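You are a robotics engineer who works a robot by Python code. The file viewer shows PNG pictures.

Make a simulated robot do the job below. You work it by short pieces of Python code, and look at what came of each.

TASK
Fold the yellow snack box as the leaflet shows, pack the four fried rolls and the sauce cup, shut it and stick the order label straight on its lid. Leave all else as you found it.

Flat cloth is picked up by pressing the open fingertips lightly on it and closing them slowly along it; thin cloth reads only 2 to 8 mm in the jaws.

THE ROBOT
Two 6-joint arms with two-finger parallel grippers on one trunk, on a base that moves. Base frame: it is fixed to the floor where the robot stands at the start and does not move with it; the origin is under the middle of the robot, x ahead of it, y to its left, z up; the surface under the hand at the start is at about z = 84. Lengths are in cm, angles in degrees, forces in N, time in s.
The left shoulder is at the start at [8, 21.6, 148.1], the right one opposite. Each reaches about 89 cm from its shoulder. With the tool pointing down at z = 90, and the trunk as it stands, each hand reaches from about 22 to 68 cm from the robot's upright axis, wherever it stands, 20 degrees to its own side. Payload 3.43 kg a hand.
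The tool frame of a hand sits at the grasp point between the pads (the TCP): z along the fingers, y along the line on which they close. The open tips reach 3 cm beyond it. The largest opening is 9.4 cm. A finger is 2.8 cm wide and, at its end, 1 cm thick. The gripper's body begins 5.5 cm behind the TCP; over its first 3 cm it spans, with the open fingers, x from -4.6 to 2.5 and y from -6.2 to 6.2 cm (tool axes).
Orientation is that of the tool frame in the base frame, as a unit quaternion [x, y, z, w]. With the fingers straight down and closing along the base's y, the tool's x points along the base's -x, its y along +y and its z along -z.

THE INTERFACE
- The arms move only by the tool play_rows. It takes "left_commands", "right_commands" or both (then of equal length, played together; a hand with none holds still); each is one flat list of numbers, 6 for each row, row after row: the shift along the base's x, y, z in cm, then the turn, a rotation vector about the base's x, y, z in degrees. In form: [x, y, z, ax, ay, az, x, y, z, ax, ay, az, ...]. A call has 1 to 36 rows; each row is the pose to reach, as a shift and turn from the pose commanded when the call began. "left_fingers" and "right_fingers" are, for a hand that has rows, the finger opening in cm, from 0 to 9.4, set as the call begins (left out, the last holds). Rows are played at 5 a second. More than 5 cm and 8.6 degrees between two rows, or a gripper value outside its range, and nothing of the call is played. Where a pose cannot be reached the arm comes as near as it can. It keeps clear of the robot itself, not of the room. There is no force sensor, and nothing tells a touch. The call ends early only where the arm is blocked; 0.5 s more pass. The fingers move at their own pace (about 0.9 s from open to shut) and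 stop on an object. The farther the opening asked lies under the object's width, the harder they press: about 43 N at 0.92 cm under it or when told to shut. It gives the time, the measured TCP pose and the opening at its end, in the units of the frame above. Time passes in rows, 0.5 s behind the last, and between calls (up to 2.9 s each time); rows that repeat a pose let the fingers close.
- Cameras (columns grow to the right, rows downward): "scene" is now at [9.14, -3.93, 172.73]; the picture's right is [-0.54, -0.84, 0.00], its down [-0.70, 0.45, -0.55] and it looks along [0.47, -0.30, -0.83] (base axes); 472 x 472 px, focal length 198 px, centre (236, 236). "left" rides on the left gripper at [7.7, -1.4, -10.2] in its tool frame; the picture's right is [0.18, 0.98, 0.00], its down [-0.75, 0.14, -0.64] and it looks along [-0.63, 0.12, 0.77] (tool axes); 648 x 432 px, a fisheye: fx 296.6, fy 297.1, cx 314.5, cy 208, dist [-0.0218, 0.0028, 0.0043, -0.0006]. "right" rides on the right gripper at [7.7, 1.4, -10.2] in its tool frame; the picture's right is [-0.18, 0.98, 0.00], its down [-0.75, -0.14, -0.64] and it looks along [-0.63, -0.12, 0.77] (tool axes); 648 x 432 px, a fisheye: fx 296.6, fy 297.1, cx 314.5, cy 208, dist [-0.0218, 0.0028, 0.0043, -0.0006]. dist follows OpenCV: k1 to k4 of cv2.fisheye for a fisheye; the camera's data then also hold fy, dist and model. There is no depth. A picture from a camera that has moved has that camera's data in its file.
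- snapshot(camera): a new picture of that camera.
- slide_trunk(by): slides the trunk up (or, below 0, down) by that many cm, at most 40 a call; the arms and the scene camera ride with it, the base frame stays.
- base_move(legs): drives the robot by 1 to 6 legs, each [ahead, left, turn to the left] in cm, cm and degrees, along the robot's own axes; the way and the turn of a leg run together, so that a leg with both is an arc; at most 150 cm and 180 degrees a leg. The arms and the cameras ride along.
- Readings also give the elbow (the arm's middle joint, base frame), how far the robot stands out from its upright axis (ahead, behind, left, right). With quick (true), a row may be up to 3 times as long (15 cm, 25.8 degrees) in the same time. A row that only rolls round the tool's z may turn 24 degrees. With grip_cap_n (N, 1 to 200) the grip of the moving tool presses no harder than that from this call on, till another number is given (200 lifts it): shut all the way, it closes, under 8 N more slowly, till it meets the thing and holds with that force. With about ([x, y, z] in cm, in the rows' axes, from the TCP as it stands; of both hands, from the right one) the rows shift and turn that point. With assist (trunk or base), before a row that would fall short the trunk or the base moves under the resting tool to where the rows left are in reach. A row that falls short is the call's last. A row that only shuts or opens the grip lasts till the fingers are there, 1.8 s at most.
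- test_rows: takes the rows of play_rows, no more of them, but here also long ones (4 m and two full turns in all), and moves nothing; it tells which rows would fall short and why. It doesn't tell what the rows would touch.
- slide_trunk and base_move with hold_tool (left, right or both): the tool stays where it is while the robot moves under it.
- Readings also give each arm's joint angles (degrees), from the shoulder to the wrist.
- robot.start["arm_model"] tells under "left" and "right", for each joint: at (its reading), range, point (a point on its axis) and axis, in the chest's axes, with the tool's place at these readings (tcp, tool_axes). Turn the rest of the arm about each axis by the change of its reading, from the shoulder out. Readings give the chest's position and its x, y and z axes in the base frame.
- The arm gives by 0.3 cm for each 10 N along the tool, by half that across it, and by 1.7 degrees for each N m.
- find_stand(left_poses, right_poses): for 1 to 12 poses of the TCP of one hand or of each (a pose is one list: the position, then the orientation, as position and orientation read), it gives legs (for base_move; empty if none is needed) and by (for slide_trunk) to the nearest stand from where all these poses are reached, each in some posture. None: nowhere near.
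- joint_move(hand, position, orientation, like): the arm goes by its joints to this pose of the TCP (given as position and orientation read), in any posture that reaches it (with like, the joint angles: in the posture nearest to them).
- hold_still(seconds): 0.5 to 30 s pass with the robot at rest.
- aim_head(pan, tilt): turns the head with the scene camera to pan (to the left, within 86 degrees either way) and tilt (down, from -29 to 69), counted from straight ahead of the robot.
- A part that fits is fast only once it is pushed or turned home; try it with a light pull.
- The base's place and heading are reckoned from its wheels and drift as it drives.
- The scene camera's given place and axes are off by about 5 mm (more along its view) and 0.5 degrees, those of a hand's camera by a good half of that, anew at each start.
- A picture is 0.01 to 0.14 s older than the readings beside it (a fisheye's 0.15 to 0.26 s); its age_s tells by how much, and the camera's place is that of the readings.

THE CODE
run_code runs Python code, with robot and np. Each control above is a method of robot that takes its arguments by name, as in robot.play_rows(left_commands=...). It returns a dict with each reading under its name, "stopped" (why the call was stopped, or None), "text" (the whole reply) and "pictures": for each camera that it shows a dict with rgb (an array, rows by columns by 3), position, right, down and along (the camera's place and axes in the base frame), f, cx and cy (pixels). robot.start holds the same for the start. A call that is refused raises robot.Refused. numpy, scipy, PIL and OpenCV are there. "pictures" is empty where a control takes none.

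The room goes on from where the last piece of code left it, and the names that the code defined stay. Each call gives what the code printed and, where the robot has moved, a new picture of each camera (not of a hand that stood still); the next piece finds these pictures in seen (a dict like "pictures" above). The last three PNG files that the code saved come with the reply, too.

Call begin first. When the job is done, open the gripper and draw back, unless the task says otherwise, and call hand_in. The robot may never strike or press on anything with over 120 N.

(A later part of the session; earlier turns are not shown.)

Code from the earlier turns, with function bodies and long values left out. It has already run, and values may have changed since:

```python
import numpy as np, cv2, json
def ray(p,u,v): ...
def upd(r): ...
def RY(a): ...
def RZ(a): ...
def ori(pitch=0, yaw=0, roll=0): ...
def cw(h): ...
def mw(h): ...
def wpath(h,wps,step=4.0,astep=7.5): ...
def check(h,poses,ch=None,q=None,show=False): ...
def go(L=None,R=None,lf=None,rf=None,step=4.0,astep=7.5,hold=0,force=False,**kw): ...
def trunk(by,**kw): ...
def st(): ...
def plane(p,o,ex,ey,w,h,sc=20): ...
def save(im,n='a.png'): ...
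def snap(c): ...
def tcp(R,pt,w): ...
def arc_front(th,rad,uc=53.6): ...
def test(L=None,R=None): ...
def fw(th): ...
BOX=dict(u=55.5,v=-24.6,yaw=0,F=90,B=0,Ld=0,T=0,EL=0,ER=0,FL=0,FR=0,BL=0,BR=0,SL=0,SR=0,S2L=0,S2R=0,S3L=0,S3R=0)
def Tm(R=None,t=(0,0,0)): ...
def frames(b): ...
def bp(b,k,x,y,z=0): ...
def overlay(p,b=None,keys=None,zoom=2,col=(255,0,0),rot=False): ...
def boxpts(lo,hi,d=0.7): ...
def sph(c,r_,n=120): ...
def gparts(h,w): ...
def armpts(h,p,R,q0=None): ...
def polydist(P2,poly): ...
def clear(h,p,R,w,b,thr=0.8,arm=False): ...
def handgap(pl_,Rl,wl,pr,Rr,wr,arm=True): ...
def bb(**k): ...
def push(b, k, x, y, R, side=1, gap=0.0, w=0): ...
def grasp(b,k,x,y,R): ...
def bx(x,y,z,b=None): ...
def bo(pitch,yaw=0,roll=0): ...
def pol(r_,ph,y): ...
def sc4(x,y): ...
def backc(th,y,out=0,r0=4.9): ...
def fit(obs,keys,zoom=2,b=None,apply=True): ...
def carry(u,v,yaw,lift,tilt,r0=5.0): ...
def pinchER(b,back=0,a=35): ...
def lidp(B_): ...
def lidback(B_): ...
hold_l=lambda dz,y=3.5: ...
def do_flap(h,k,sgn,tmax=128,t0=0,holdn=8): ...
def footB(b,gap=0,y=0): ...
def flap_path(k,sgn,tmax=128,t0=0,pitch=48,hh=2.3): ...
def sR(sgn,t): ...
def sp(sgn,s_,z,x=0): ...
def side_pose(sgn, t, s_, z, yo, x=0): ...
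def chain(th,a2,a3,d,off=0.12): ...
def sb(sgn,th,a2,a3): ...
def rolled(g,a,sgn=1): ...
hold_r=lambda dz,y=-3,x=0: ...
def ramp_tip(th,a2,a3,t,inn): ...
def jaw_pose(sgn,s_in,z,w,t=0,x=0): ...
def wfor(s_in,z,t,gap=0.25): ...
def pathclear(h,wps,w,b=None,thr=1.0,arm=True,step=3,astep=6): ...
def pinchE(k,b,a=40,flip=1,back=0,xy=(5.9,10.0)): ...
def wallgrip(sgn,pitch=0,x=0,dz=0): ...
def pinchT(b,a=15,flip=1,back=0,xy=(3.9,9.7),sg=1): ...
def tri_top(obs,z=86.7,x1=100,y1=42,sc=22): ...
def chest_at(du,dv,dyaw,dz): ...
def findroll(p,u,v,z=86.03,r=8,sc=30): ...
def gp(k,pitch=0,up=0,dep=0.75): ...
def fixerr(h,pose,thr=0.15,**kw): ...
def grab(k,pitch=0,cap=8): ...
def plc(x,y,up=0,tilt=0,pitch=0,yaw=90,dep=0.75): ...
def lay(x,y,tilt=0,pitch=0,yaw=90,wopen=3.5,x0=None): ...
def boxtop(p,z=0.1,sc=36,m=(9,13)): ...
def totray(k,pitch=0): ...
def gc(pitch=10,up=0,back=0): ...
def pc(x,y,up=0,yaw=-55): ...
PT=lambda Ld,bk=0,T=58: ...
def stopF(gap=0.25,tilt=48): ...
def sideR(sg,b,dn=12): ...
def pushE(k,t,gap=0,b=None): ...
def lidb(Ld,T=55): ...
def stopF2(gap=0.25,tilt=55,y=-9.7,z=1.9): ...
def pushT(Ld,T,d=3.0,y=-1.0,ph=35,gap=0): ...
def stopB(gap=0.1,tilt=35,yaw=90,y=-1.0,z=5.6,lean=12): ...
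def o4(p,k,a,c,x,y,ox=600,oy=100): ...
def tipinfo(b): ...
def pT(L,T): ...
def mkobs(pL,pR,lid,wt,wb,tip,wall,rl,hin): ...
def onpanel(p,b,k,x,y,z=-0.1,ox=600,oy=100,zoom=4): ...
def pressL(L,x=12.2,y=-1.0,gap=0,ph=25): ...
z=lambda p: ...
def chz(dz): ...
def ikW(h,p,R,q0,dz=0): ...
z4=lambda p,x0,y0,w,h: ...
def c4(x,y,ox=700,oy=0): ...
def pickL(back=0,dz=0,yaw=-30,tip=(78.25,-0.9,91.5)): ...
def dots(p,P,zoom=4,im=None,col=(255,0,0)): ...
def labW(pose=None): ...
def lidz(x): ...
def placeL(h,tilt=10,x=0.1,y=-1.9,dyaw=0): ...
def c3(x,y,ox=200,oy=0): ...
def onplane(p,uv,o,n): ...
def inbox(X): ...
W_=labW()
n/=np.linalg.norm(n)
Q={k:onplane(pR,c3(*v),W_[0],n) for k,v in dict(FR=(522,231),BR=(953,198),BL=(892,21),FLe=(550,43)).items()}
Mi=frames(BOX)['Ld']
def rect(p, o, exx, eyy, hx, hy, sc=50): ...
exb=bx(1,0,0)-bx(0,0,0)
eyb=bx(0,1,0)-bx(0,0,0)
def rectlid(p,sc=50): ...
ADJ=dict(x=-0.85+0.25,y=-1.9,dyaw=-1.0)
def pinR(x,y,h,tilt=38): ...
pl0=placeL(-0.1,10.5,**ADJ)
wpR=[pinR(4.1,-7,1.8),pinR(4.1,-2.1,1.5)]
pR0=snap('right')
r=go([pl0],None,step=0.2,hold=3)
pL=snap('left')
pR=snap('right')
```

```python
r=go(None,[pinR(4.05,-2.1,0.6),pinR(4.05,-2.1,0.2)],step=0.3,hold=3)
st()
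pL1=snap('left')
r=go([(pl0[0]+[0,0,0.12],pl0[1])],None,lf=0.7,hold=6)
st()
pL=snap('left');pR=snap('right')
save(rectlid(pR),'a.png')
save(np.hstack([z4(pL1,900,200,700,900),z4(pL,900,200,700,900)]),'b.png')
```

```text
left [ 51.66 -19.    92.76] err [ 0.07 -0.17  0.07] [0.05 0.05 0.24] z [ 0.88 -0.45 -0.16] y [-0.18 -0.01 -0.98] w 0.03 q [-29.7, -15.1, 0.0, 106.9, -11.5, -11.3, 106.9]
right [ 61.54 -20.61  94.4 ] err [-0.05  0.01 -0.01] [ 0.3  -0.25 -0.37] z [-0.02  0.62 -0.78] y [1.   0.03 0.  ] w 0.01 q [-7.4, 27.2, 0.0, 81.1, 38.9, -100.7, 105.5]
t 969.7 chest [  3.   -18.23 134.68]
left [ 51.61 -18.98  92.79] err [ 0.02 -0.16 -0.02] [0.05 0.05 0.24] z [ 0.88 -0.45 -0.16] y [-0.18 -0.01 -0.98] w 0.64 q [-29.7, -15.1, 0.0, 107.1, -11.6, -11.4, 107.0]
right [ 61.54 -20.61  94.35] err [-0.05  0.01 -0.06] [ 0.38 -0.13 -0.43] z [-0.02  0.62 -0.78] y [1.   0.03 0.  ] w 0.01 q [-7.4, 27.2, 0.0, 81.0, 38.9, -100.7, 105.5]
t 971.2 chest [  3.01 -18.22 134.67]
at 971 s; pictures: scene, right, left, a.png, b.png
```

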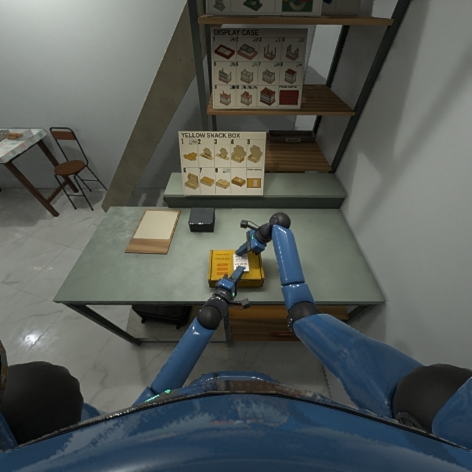

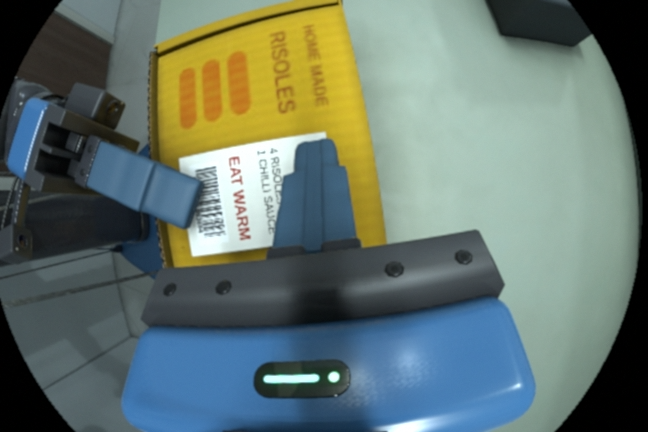

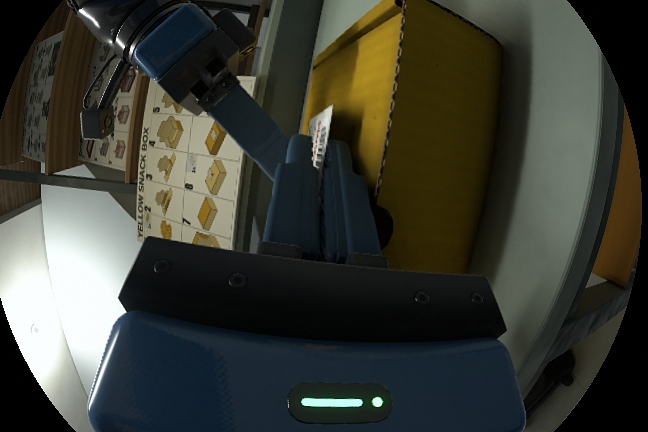

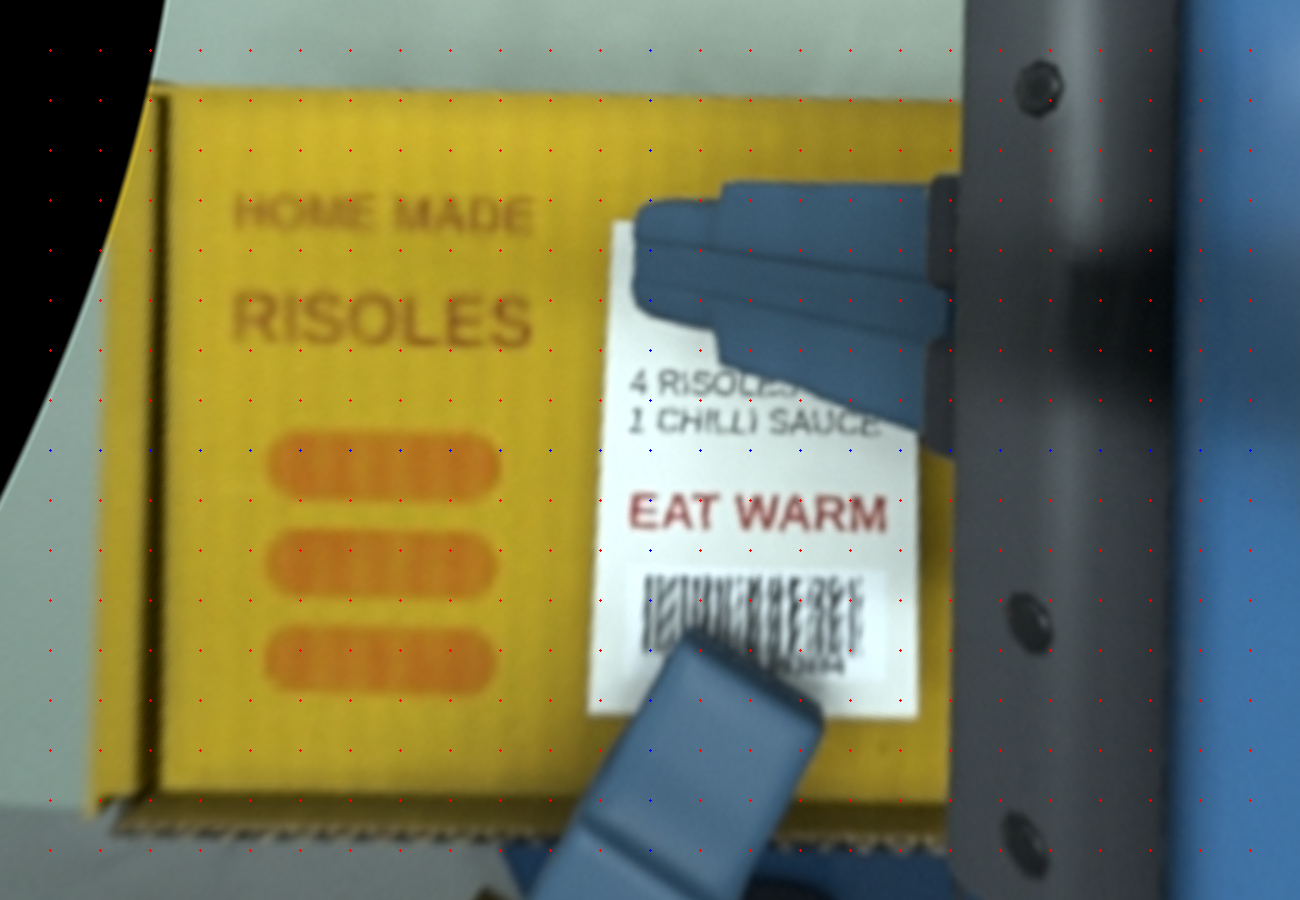

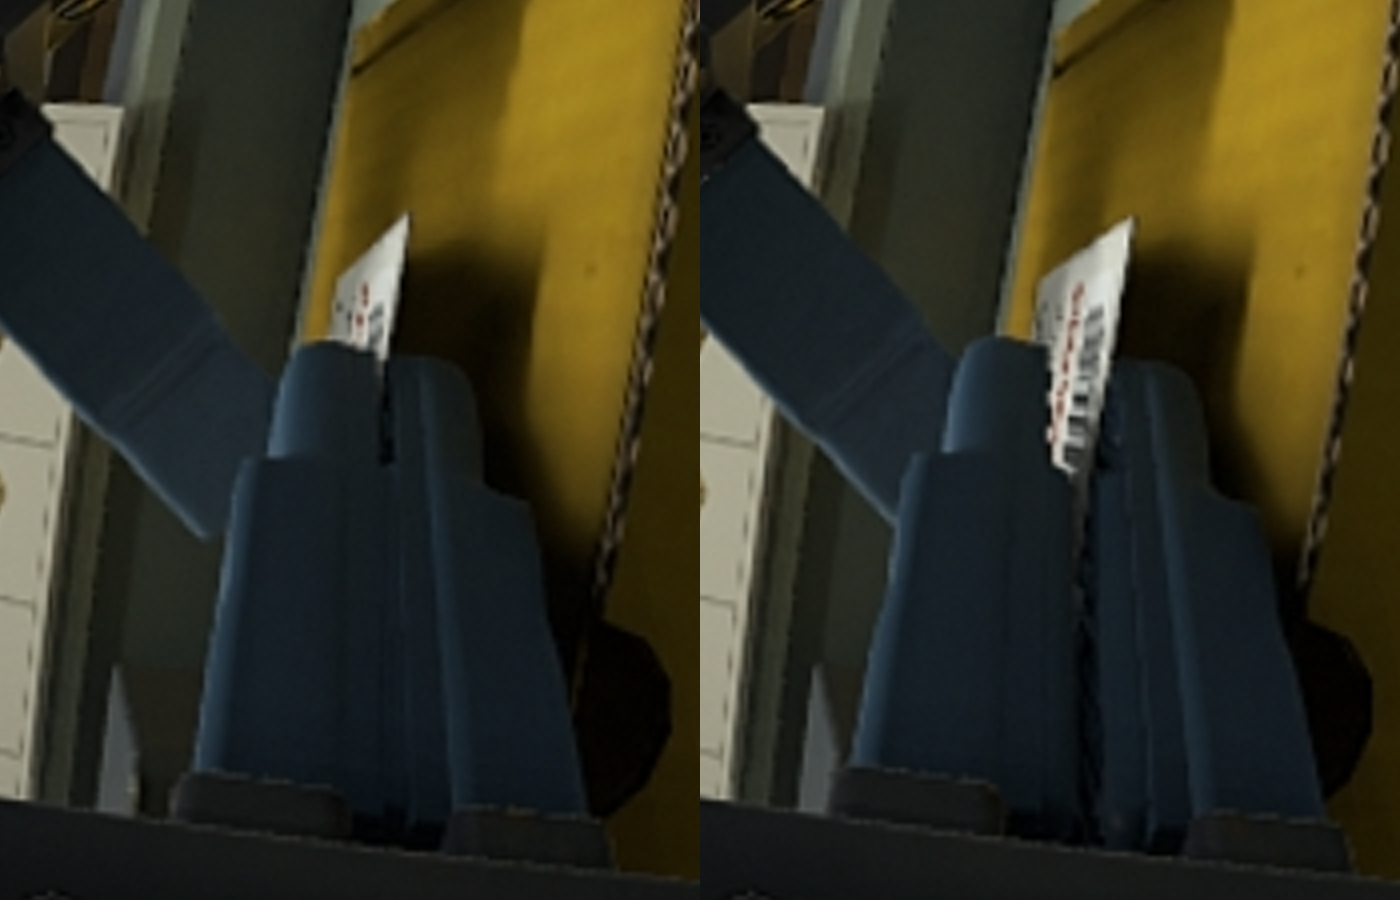

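```python
r=go(None,[pinR(4.05,-2.1,0.05)],step=0.3,hold=2)
p0,R0=cw('left')
r=go([(p0-exb*1.0+[0,0,0.1],R0)],None,step=0.2,hold=2)
st()
pR1=snap('right');pL1=snap('left')
save(rectlid(pR1),'a.png');save(z4(pL1,900,200,700,900),'b.png')
```

```text
left [ 50.59 -18.93  93.07] err [-0.01 -0.05  0.16] [ 0.11 -0.01  0.31] z [ 0.88 -0.45 -0.16] y [-0.18 -0.01 -0.98] w 0.64 q [-31.0, -16.6, 0.0, 108.6, -17.8, -11.8, 113.3]
right [ 61.45 -20.62  94.46] err [-0.14 -0.01  0.2 ] [ 0.39 -0.31 -0.39] z [-0.02  0.62 -0.78] y [1.   0.03 0.01] w 0.01 q [-7.3, 27.0, 0.0, 81.2, 38.9, -100.6, 105.5]
t 973.6 chest [  3.   -18.23 134.67]
at 974 s; pictures: scene, left, a.png, b.png
```

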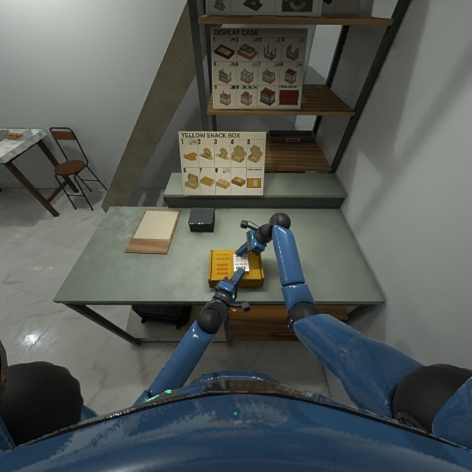

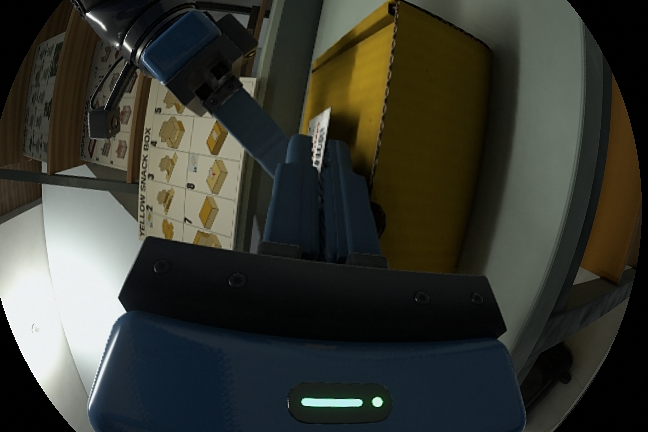

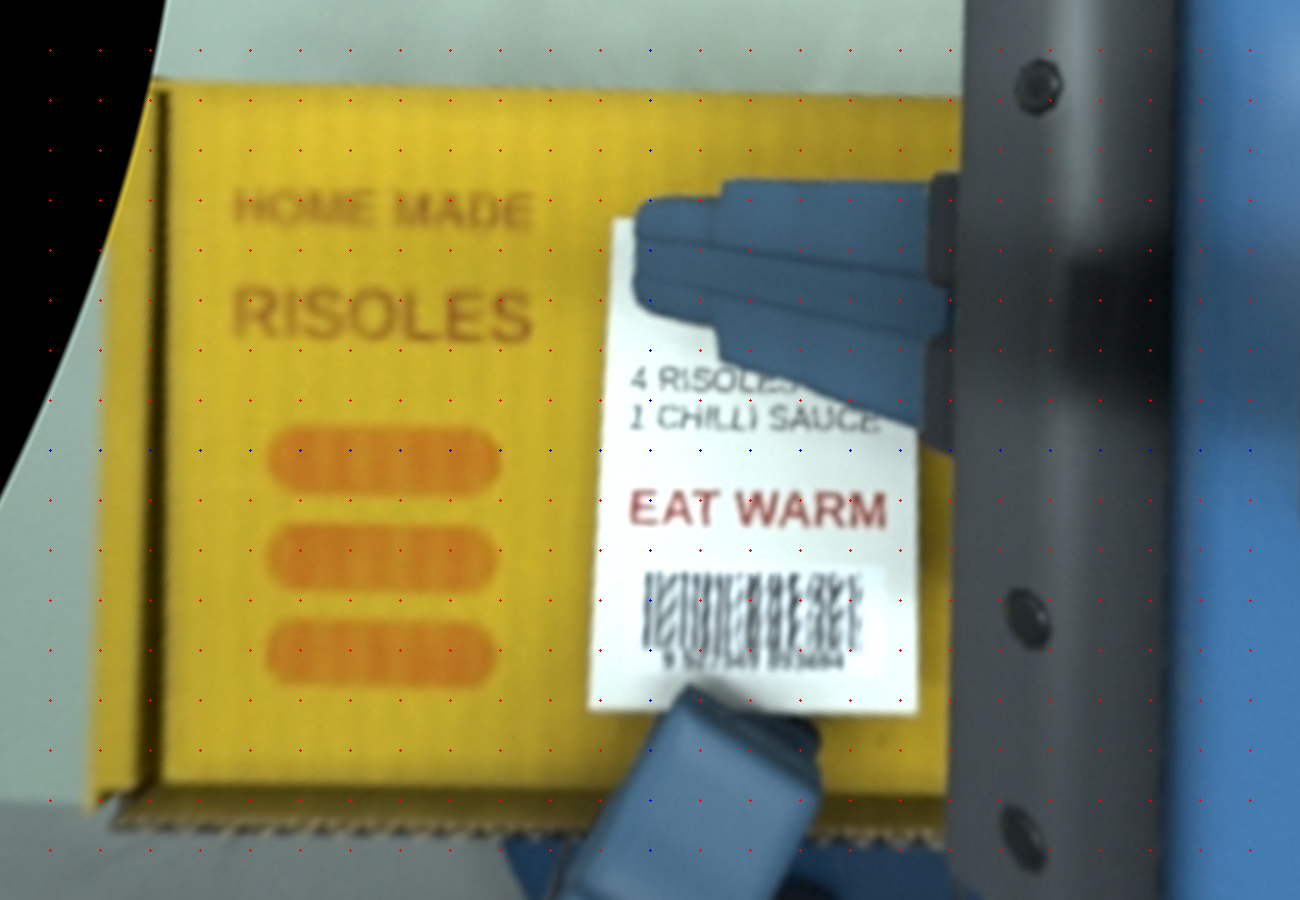

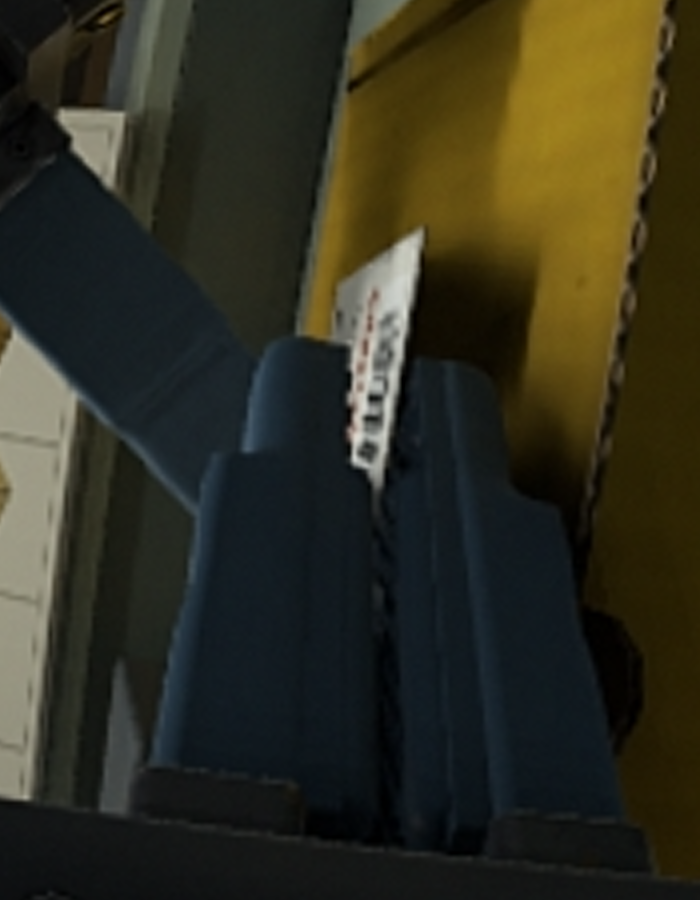

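```python
p0,R0=cw('left')
r=go([(p0-exb*1.6+[0,0,0.15],R0),(p0-exb*3.2+[0,0,0.6],R0)],None,step=0.2,hold=3)
st()
pR1=snap('right');pL1=snap('left')
save(rectlid(pR1),'a.png');save(z4(pL1,900,100,800,900),'b.png')
```

```text
left [ 47.36 -19.36  93.57] err [-0.04 -0.3   0.06] [-0.01  0.11  0.17] z [ 0.88 -0.46 -0.16] y [-0.18 -0.01 -0.98] w 0.63 q [-35.9, -20.8, 0.0, 112.8, -36.9, -14.0, 132.7]
right [ 61.35 -20.68  94.29] err [-0.24 -0.07  0.03] [ 0.21 -0.32 -0.47] z [-0.01  0.62 -0.79] y [1.   0.03 0.01] w 0.01 q [-7.4, 26.9, 0.0, 81.2, 38.8, -100.6, 105.4]
t 977.9 chest [  3.02 -18.25 134.67]
at 978 s; pictures: scene, left, a.png, b.png
```

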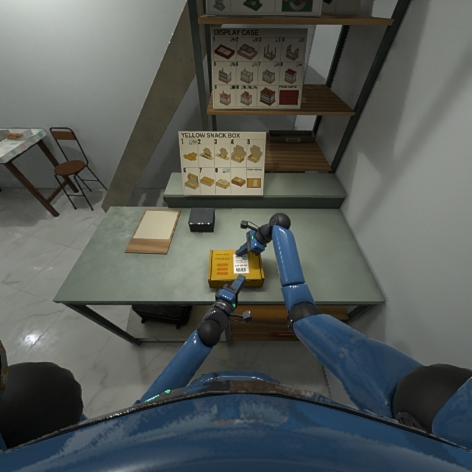

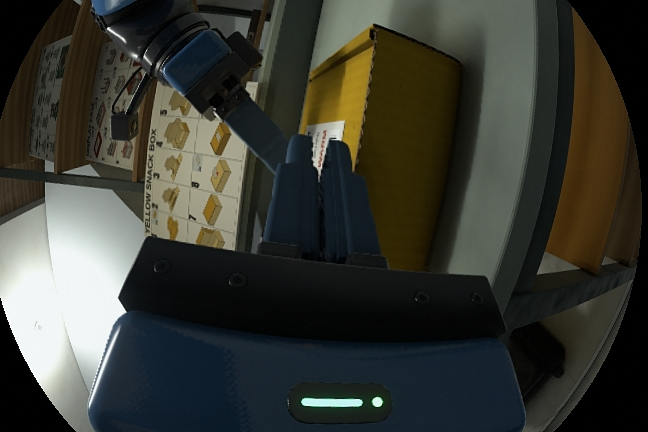

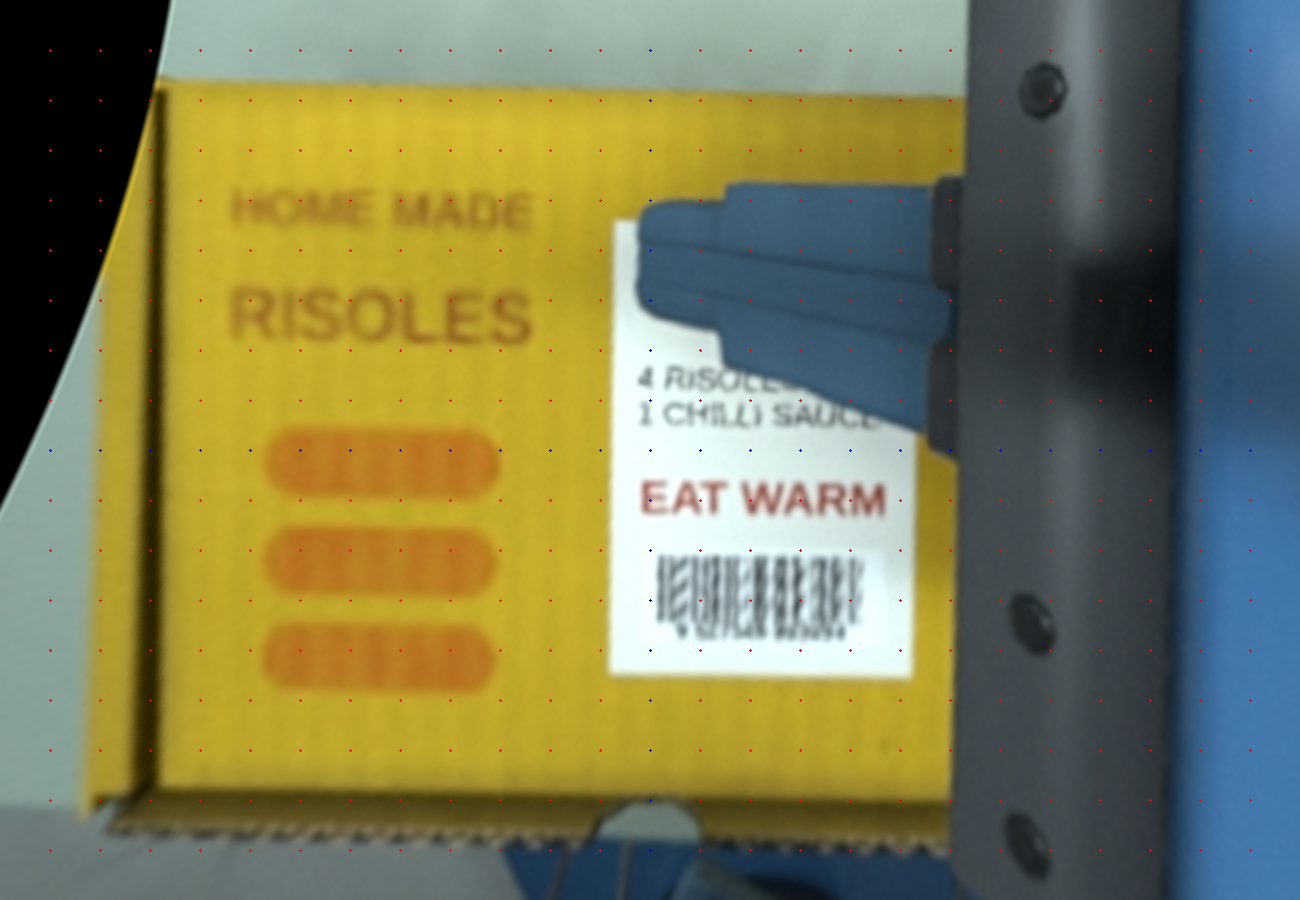

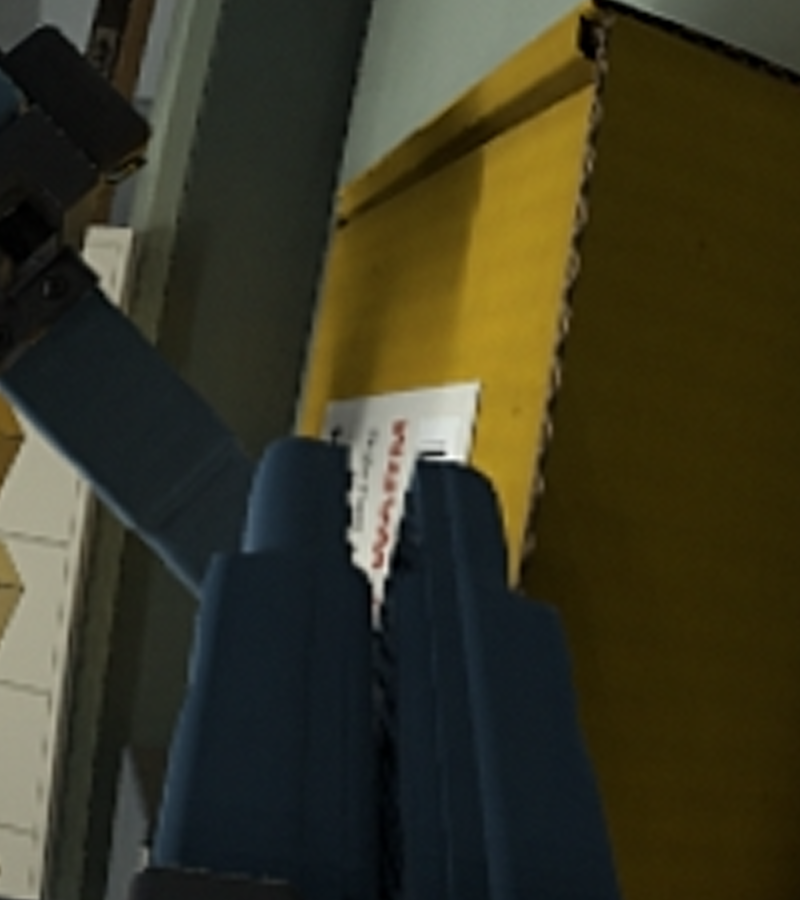

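```python
p0,R0=cw('left')
r=go(None,[pinR(4.05,-2.1,-0.1)],step=0.3,hold=4)
print('far end',(mw('right')[0]-cw('right')[0]).round(2))
r=go([(p0+[-2,6,3],RZ(-12)*RY(8)*R0)],[pinR(4.05,-2.1,1.2)],step=1.0,astep=3,hold=1)
pR0=snap('right')
def pressAt(x,y,h=-0.35,hold=5):
    go(None,[pinR(x,y,1.2)],step=1.5,hold=2);e0=mw('right')[0]-cw('right')[0]
    go(None,[pinR(x,y,0.2),pinR(x,y,h)],step=0.35,hold=hold);e1=mw('right')[0]-cw('right')[0]
    print(x,y,h,'free',e0.round(2),'press',e1.round(2),'tip h',round(h+e1[2],2))
    go(None,[pinR(x,y,1.2)],step=0.5)
print(handgap(*cw('left'),0.6,*pinR(-3.3,-0.4,0),0))
pressAt(0,-2.2,-0.4)
r=robot.hold_still(seconds=0.6);upd(r)
pR1=snap('right');pL1=snap('left')
save(rectlid(pR1),'a.png');save(z(pL1)[0:900,600:1600],'b.png')
```

```text
far end [-0.24 -0.06  0.16]
5.9
0 -2.2 -0.4 free [-0.17 -0.16 -0.2 ] press [0.   0.   0.29] tip h -0.11
at 986 s; pictures: scene, right, left, a.png, b.png
```

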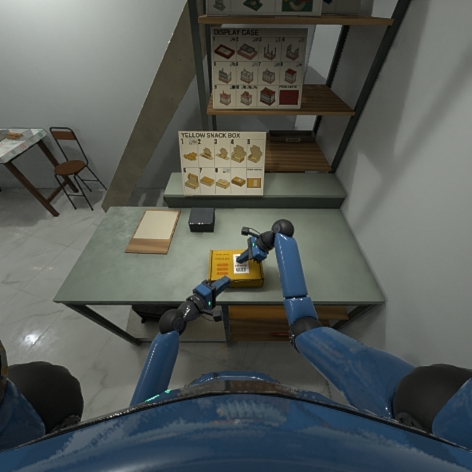

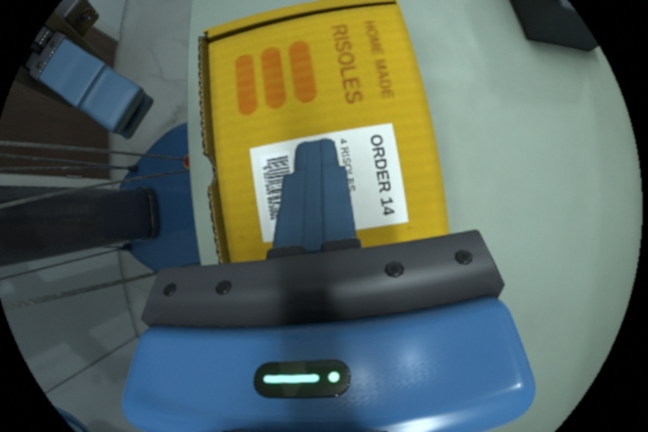

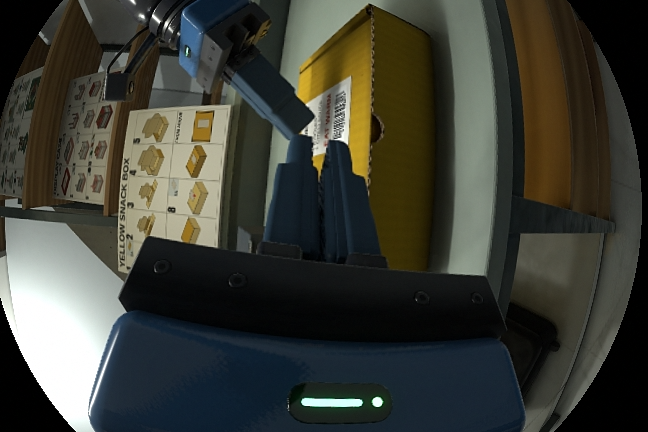

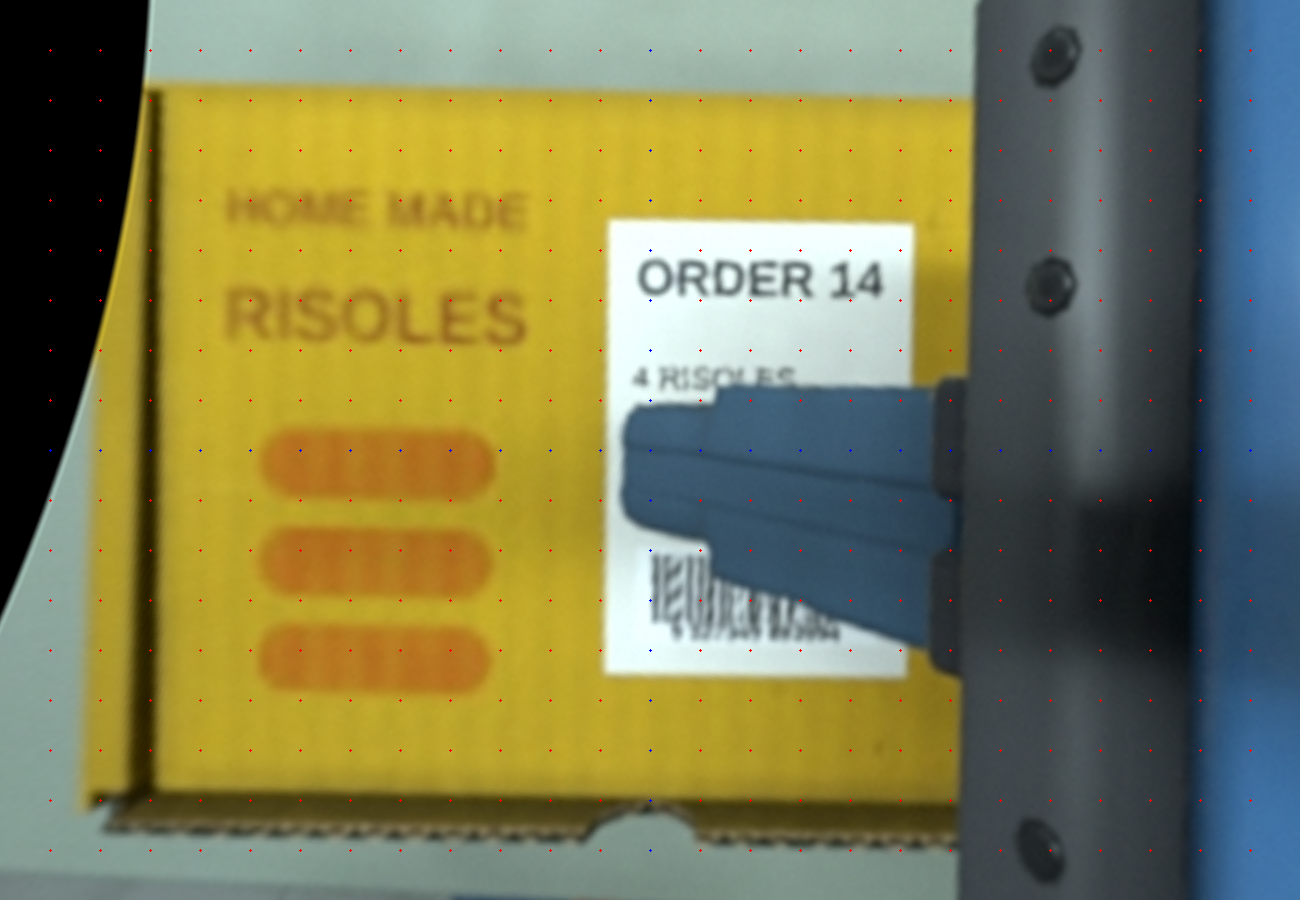

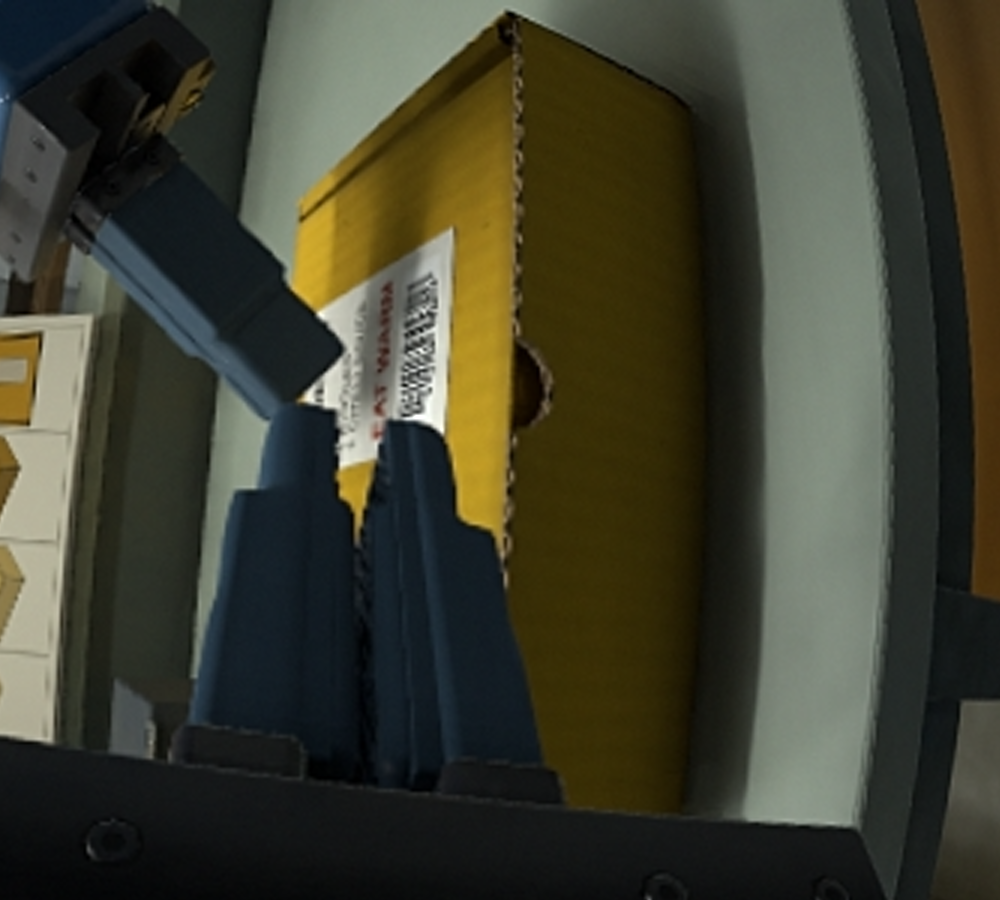

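```python
for x,y in [(3.2,-0.4),(3.2,-4.0),(0,-4.0),(-3.1,-4.0),(-3.1,-2.2),(-3.1,-0.4),(0,-0.4)]:
    pressAt(x,y,round(-0.11+0.037*x-0.22,2),hold=4)
r=robot.hold_still(seconds=0.6);upd(r)
pR1=snap('right');pL1=snap('left')
save(rectlid(pR1),'a.png')
```

```text
3.2 -0.4 -0.21 free [-0.3   0.03 -0.21] press [-0.23  0.02  0.21] tip h -0.0
3.2 -4.0 -0.21 free [-0.21  0.1  -0.12] press [-0.14  0.05  0.22] tip h 0.01
0 -4.0 -0.33 free [-0.34 -0.11 -0.12] press [-0.24  0.03  0.31] tip h -0.02
-3.1 -4.0 -0.44 free [-0.05  0.03 -0.07] press [-0.08 -0.06  0.34] tip h -0.1
-3.1 -2.2 -0.44 free [ 0.04 -0.03 -0.18] press [ 0.01 -0.1   0.4 ] tip h -0.04
-3.1 -0.4 -0.44 free [ 0.05 -0.19 -0.12] press [-0.15 -0.05  0.39] tip h -0.05
0 -0.4 -0.33 free [ 0.04 -0.   -0.2 ] press [-0.02  0.02  0.24] tip h -0.09
at 1015 s; pictures: scene, right, a.png
```

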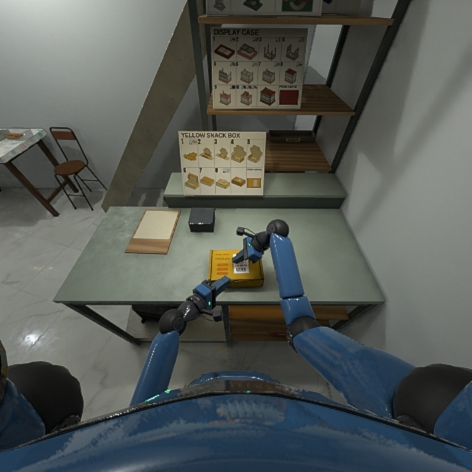

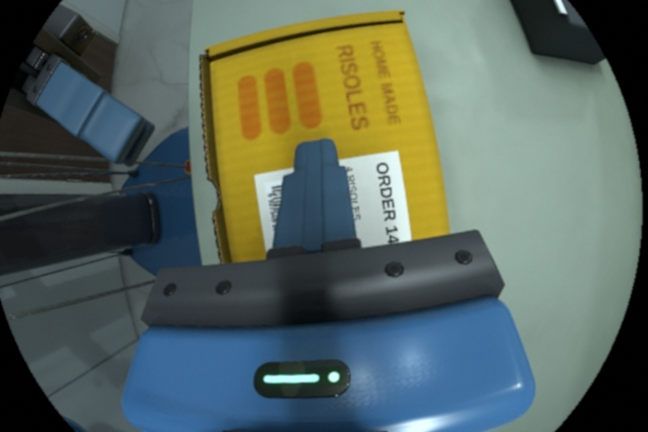

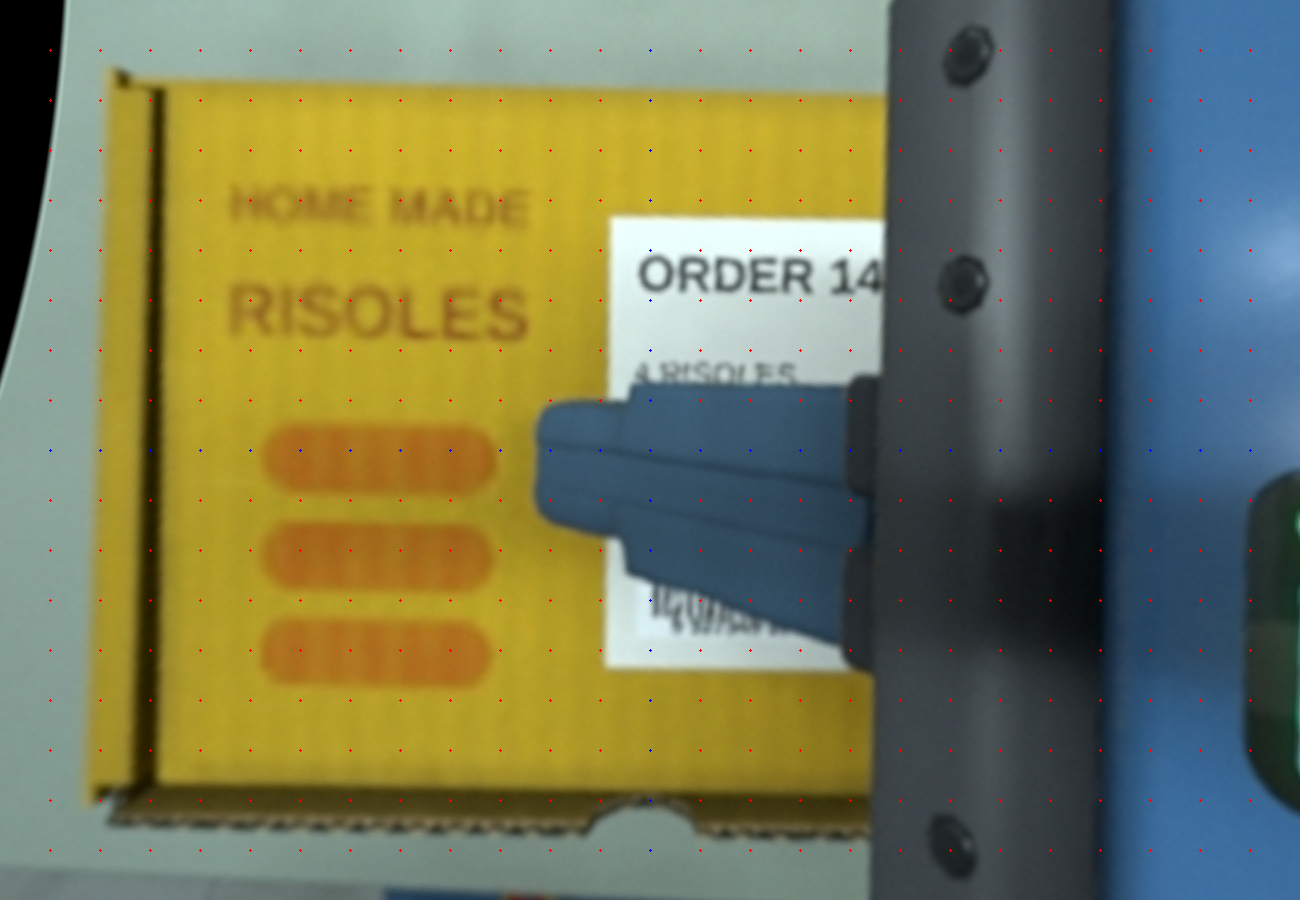

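```python
def labmeas(p):
    im=rect(p,bp(BOX,'Ld',7.06,0,-0.1),-frames(BOX)['Ld'][:3,0],eyb,9,13,50).astype(float)
    B=im[...,2];G=im[...,1]
    # label left edge (blue channel rises) and right end of the orange bars (green dips), same rows
    out=[]
    for y0,y1 in((640,662),(255,300)):
        row=B[y0:y1].mean(0);seg=row[560:660];t=(seg[:10].mean()+np.percentile(seg,85))/2;i=np.argmax(seg>t);out.append(560+i-(seg[i]-t)/(seg[i]-seg[i-1]))
    row=(G/im[...,0])[640:662].mean(0);seg=row[440:540];t=(seg[:15].mean()+seg[-15:].mean())/2;i=np.argmax(seg>t);bar=440+i-(seg[i]-t)/(seg[i]-seg[i-1])
    return np.round([out[0],out[1],bar,(out[0]-bar)/50],2)
go(None,[pinR(0,-2.6,1.2)],step=1.5,hold=2);r=robot.hold_still(seconds=0.6);upd(r)
pT0=snap('right');print(labmeas(pT0))
go(None,[pinR(0,-2.6,0.2),pinR(0,-2.6,-0.18)],step=0.35,hold=3);print(mw('right')[0].round(2),(mw('right')[0]-cw('right')[0]).round(2))
go(None,[pinR(0,-2.05,-0.18)],step=0.12,hold=3);print(mw('right')[0].round(2),(mw('right')[0]-cw('right')[0]).round(2))
go(None,[pinR(0,-2.1,1.2),pinR(0,-2.6,1.2)],step=0.5,hold=2);r=robot.hold_still(seconds=0.6);upd(r)
pT1=snap('right');print(labmeas(pT1))
save(np.vstack([rectlid(pT0)[150:750,:1000],rectlid(pT1)[150:750,:1000]]),'a.png')
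```

```text
code218:8: RuntimeWarning: invalid value encountered in divide
  row=(G/im[...,0])[640:662].mean(0);seg=row[440:540];t=(seg[:15].mean()+seg[-15:].mean())/2;i=np.argmax(seg>t);bar=440+i-(seg[i]-t)/(seg[i]-seg[i-1])
[603.14 606.67 489.45   2.27]
[ 57.52 -21.45  94.18] [-0.06 -0.12  0.23]
[ 57.37 -20.94  94.05] [-0.18 -0.15  0.1 ]
[584.05 586.57 469.97   2.28]
at 1022 s; pictures: scene, right, a.png
```

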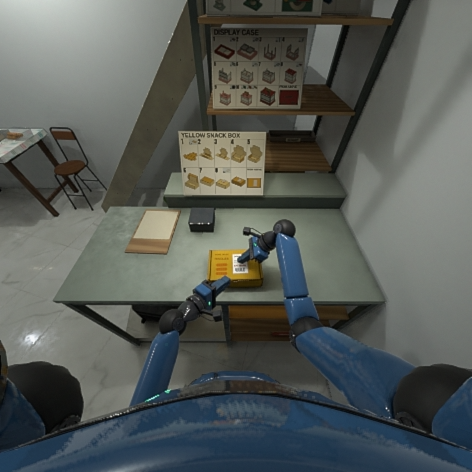

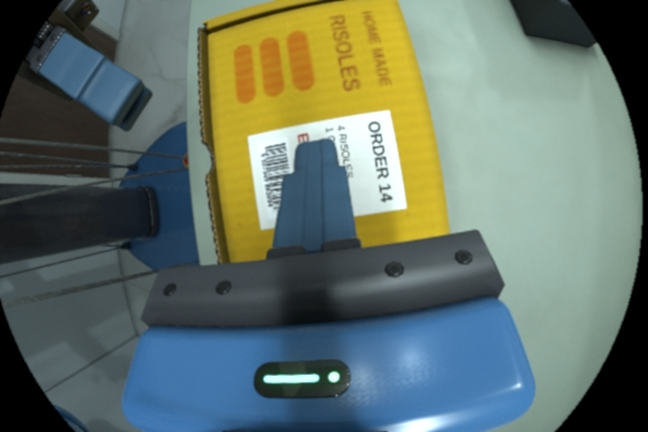

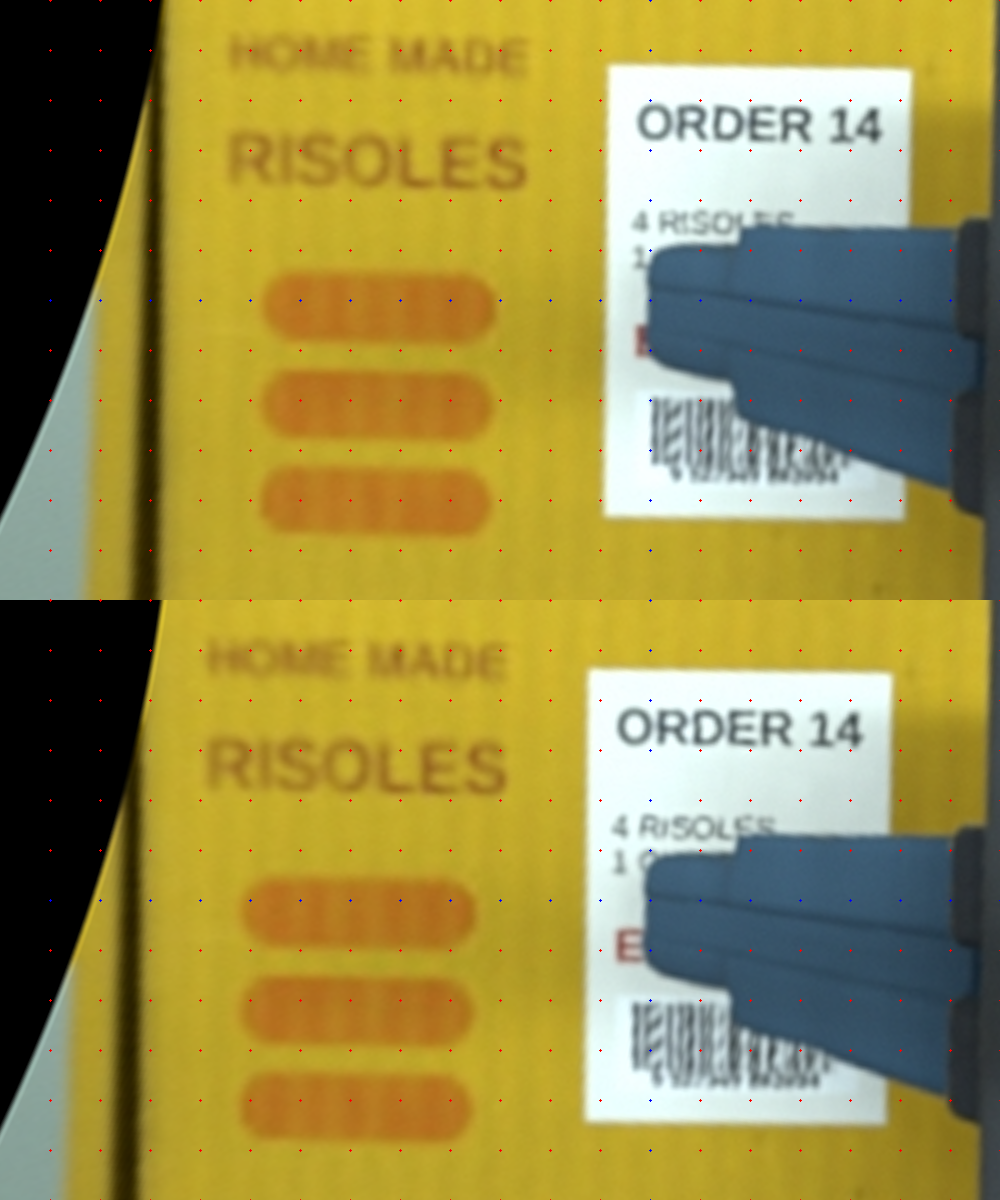

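```python
p0,R0=cw('left')
wpL=[(p0+[0,6,3],R0)]
wpR=[pinR(0,-4,3),(np.array([58.5,-32,96.]),ori(50,93,180))]
r=go(wpL,wpR,hold=1)
r=robot.hold_still(seconds=0.6);upd(r)
trunk(10)
r=go([cw('left')],[cw('right')],lf=6,rf=6,hold=6)
r=go(None,[(cw('right')[0]+[-1,2,2],ori(50,93,180))],hold=2)
r=robot.hold_still(seconds=5);upd(r)
st()
pL=snap('left');pR=snap('right');ps=snap('scene')
save(rectlid(pR),'a.png')
save(cv2.resize(ps['rgb'],None,fx=4,fy=4,interpolation=cv2.INTER_CUBIC)[550:1350,400:1500],'b.png')
```

```text
None [-3.46, -18.06, 144.64]
left [ 45.29  -7.09 109.65] err [0.02 0.02 0.11] [ 0. -0.  0.] z [ 0.73 -0.62 -0.28] y [-0.32  0.06 -0.95] w 6.0 q [6.9, -25.5, 0.0, 131.3, 57.4, -56.5, 41.4]
right [ 57.37 -29.74 107.85] err [-0.09  0.2   0.02] [ 0.11  0.05 -0.06] z [-0.04  0.77 -0.64] y [ 1.    0.05 -0.  ] w 6.06 q [6.8, 21.6, 0.0, 90.9, 54.3, -111.6, 101.9]
t 1034.4 chest [  3.2  -18.25 144.68]
at 1034 s; pictures: scene, right, left, a.png, b.png
```

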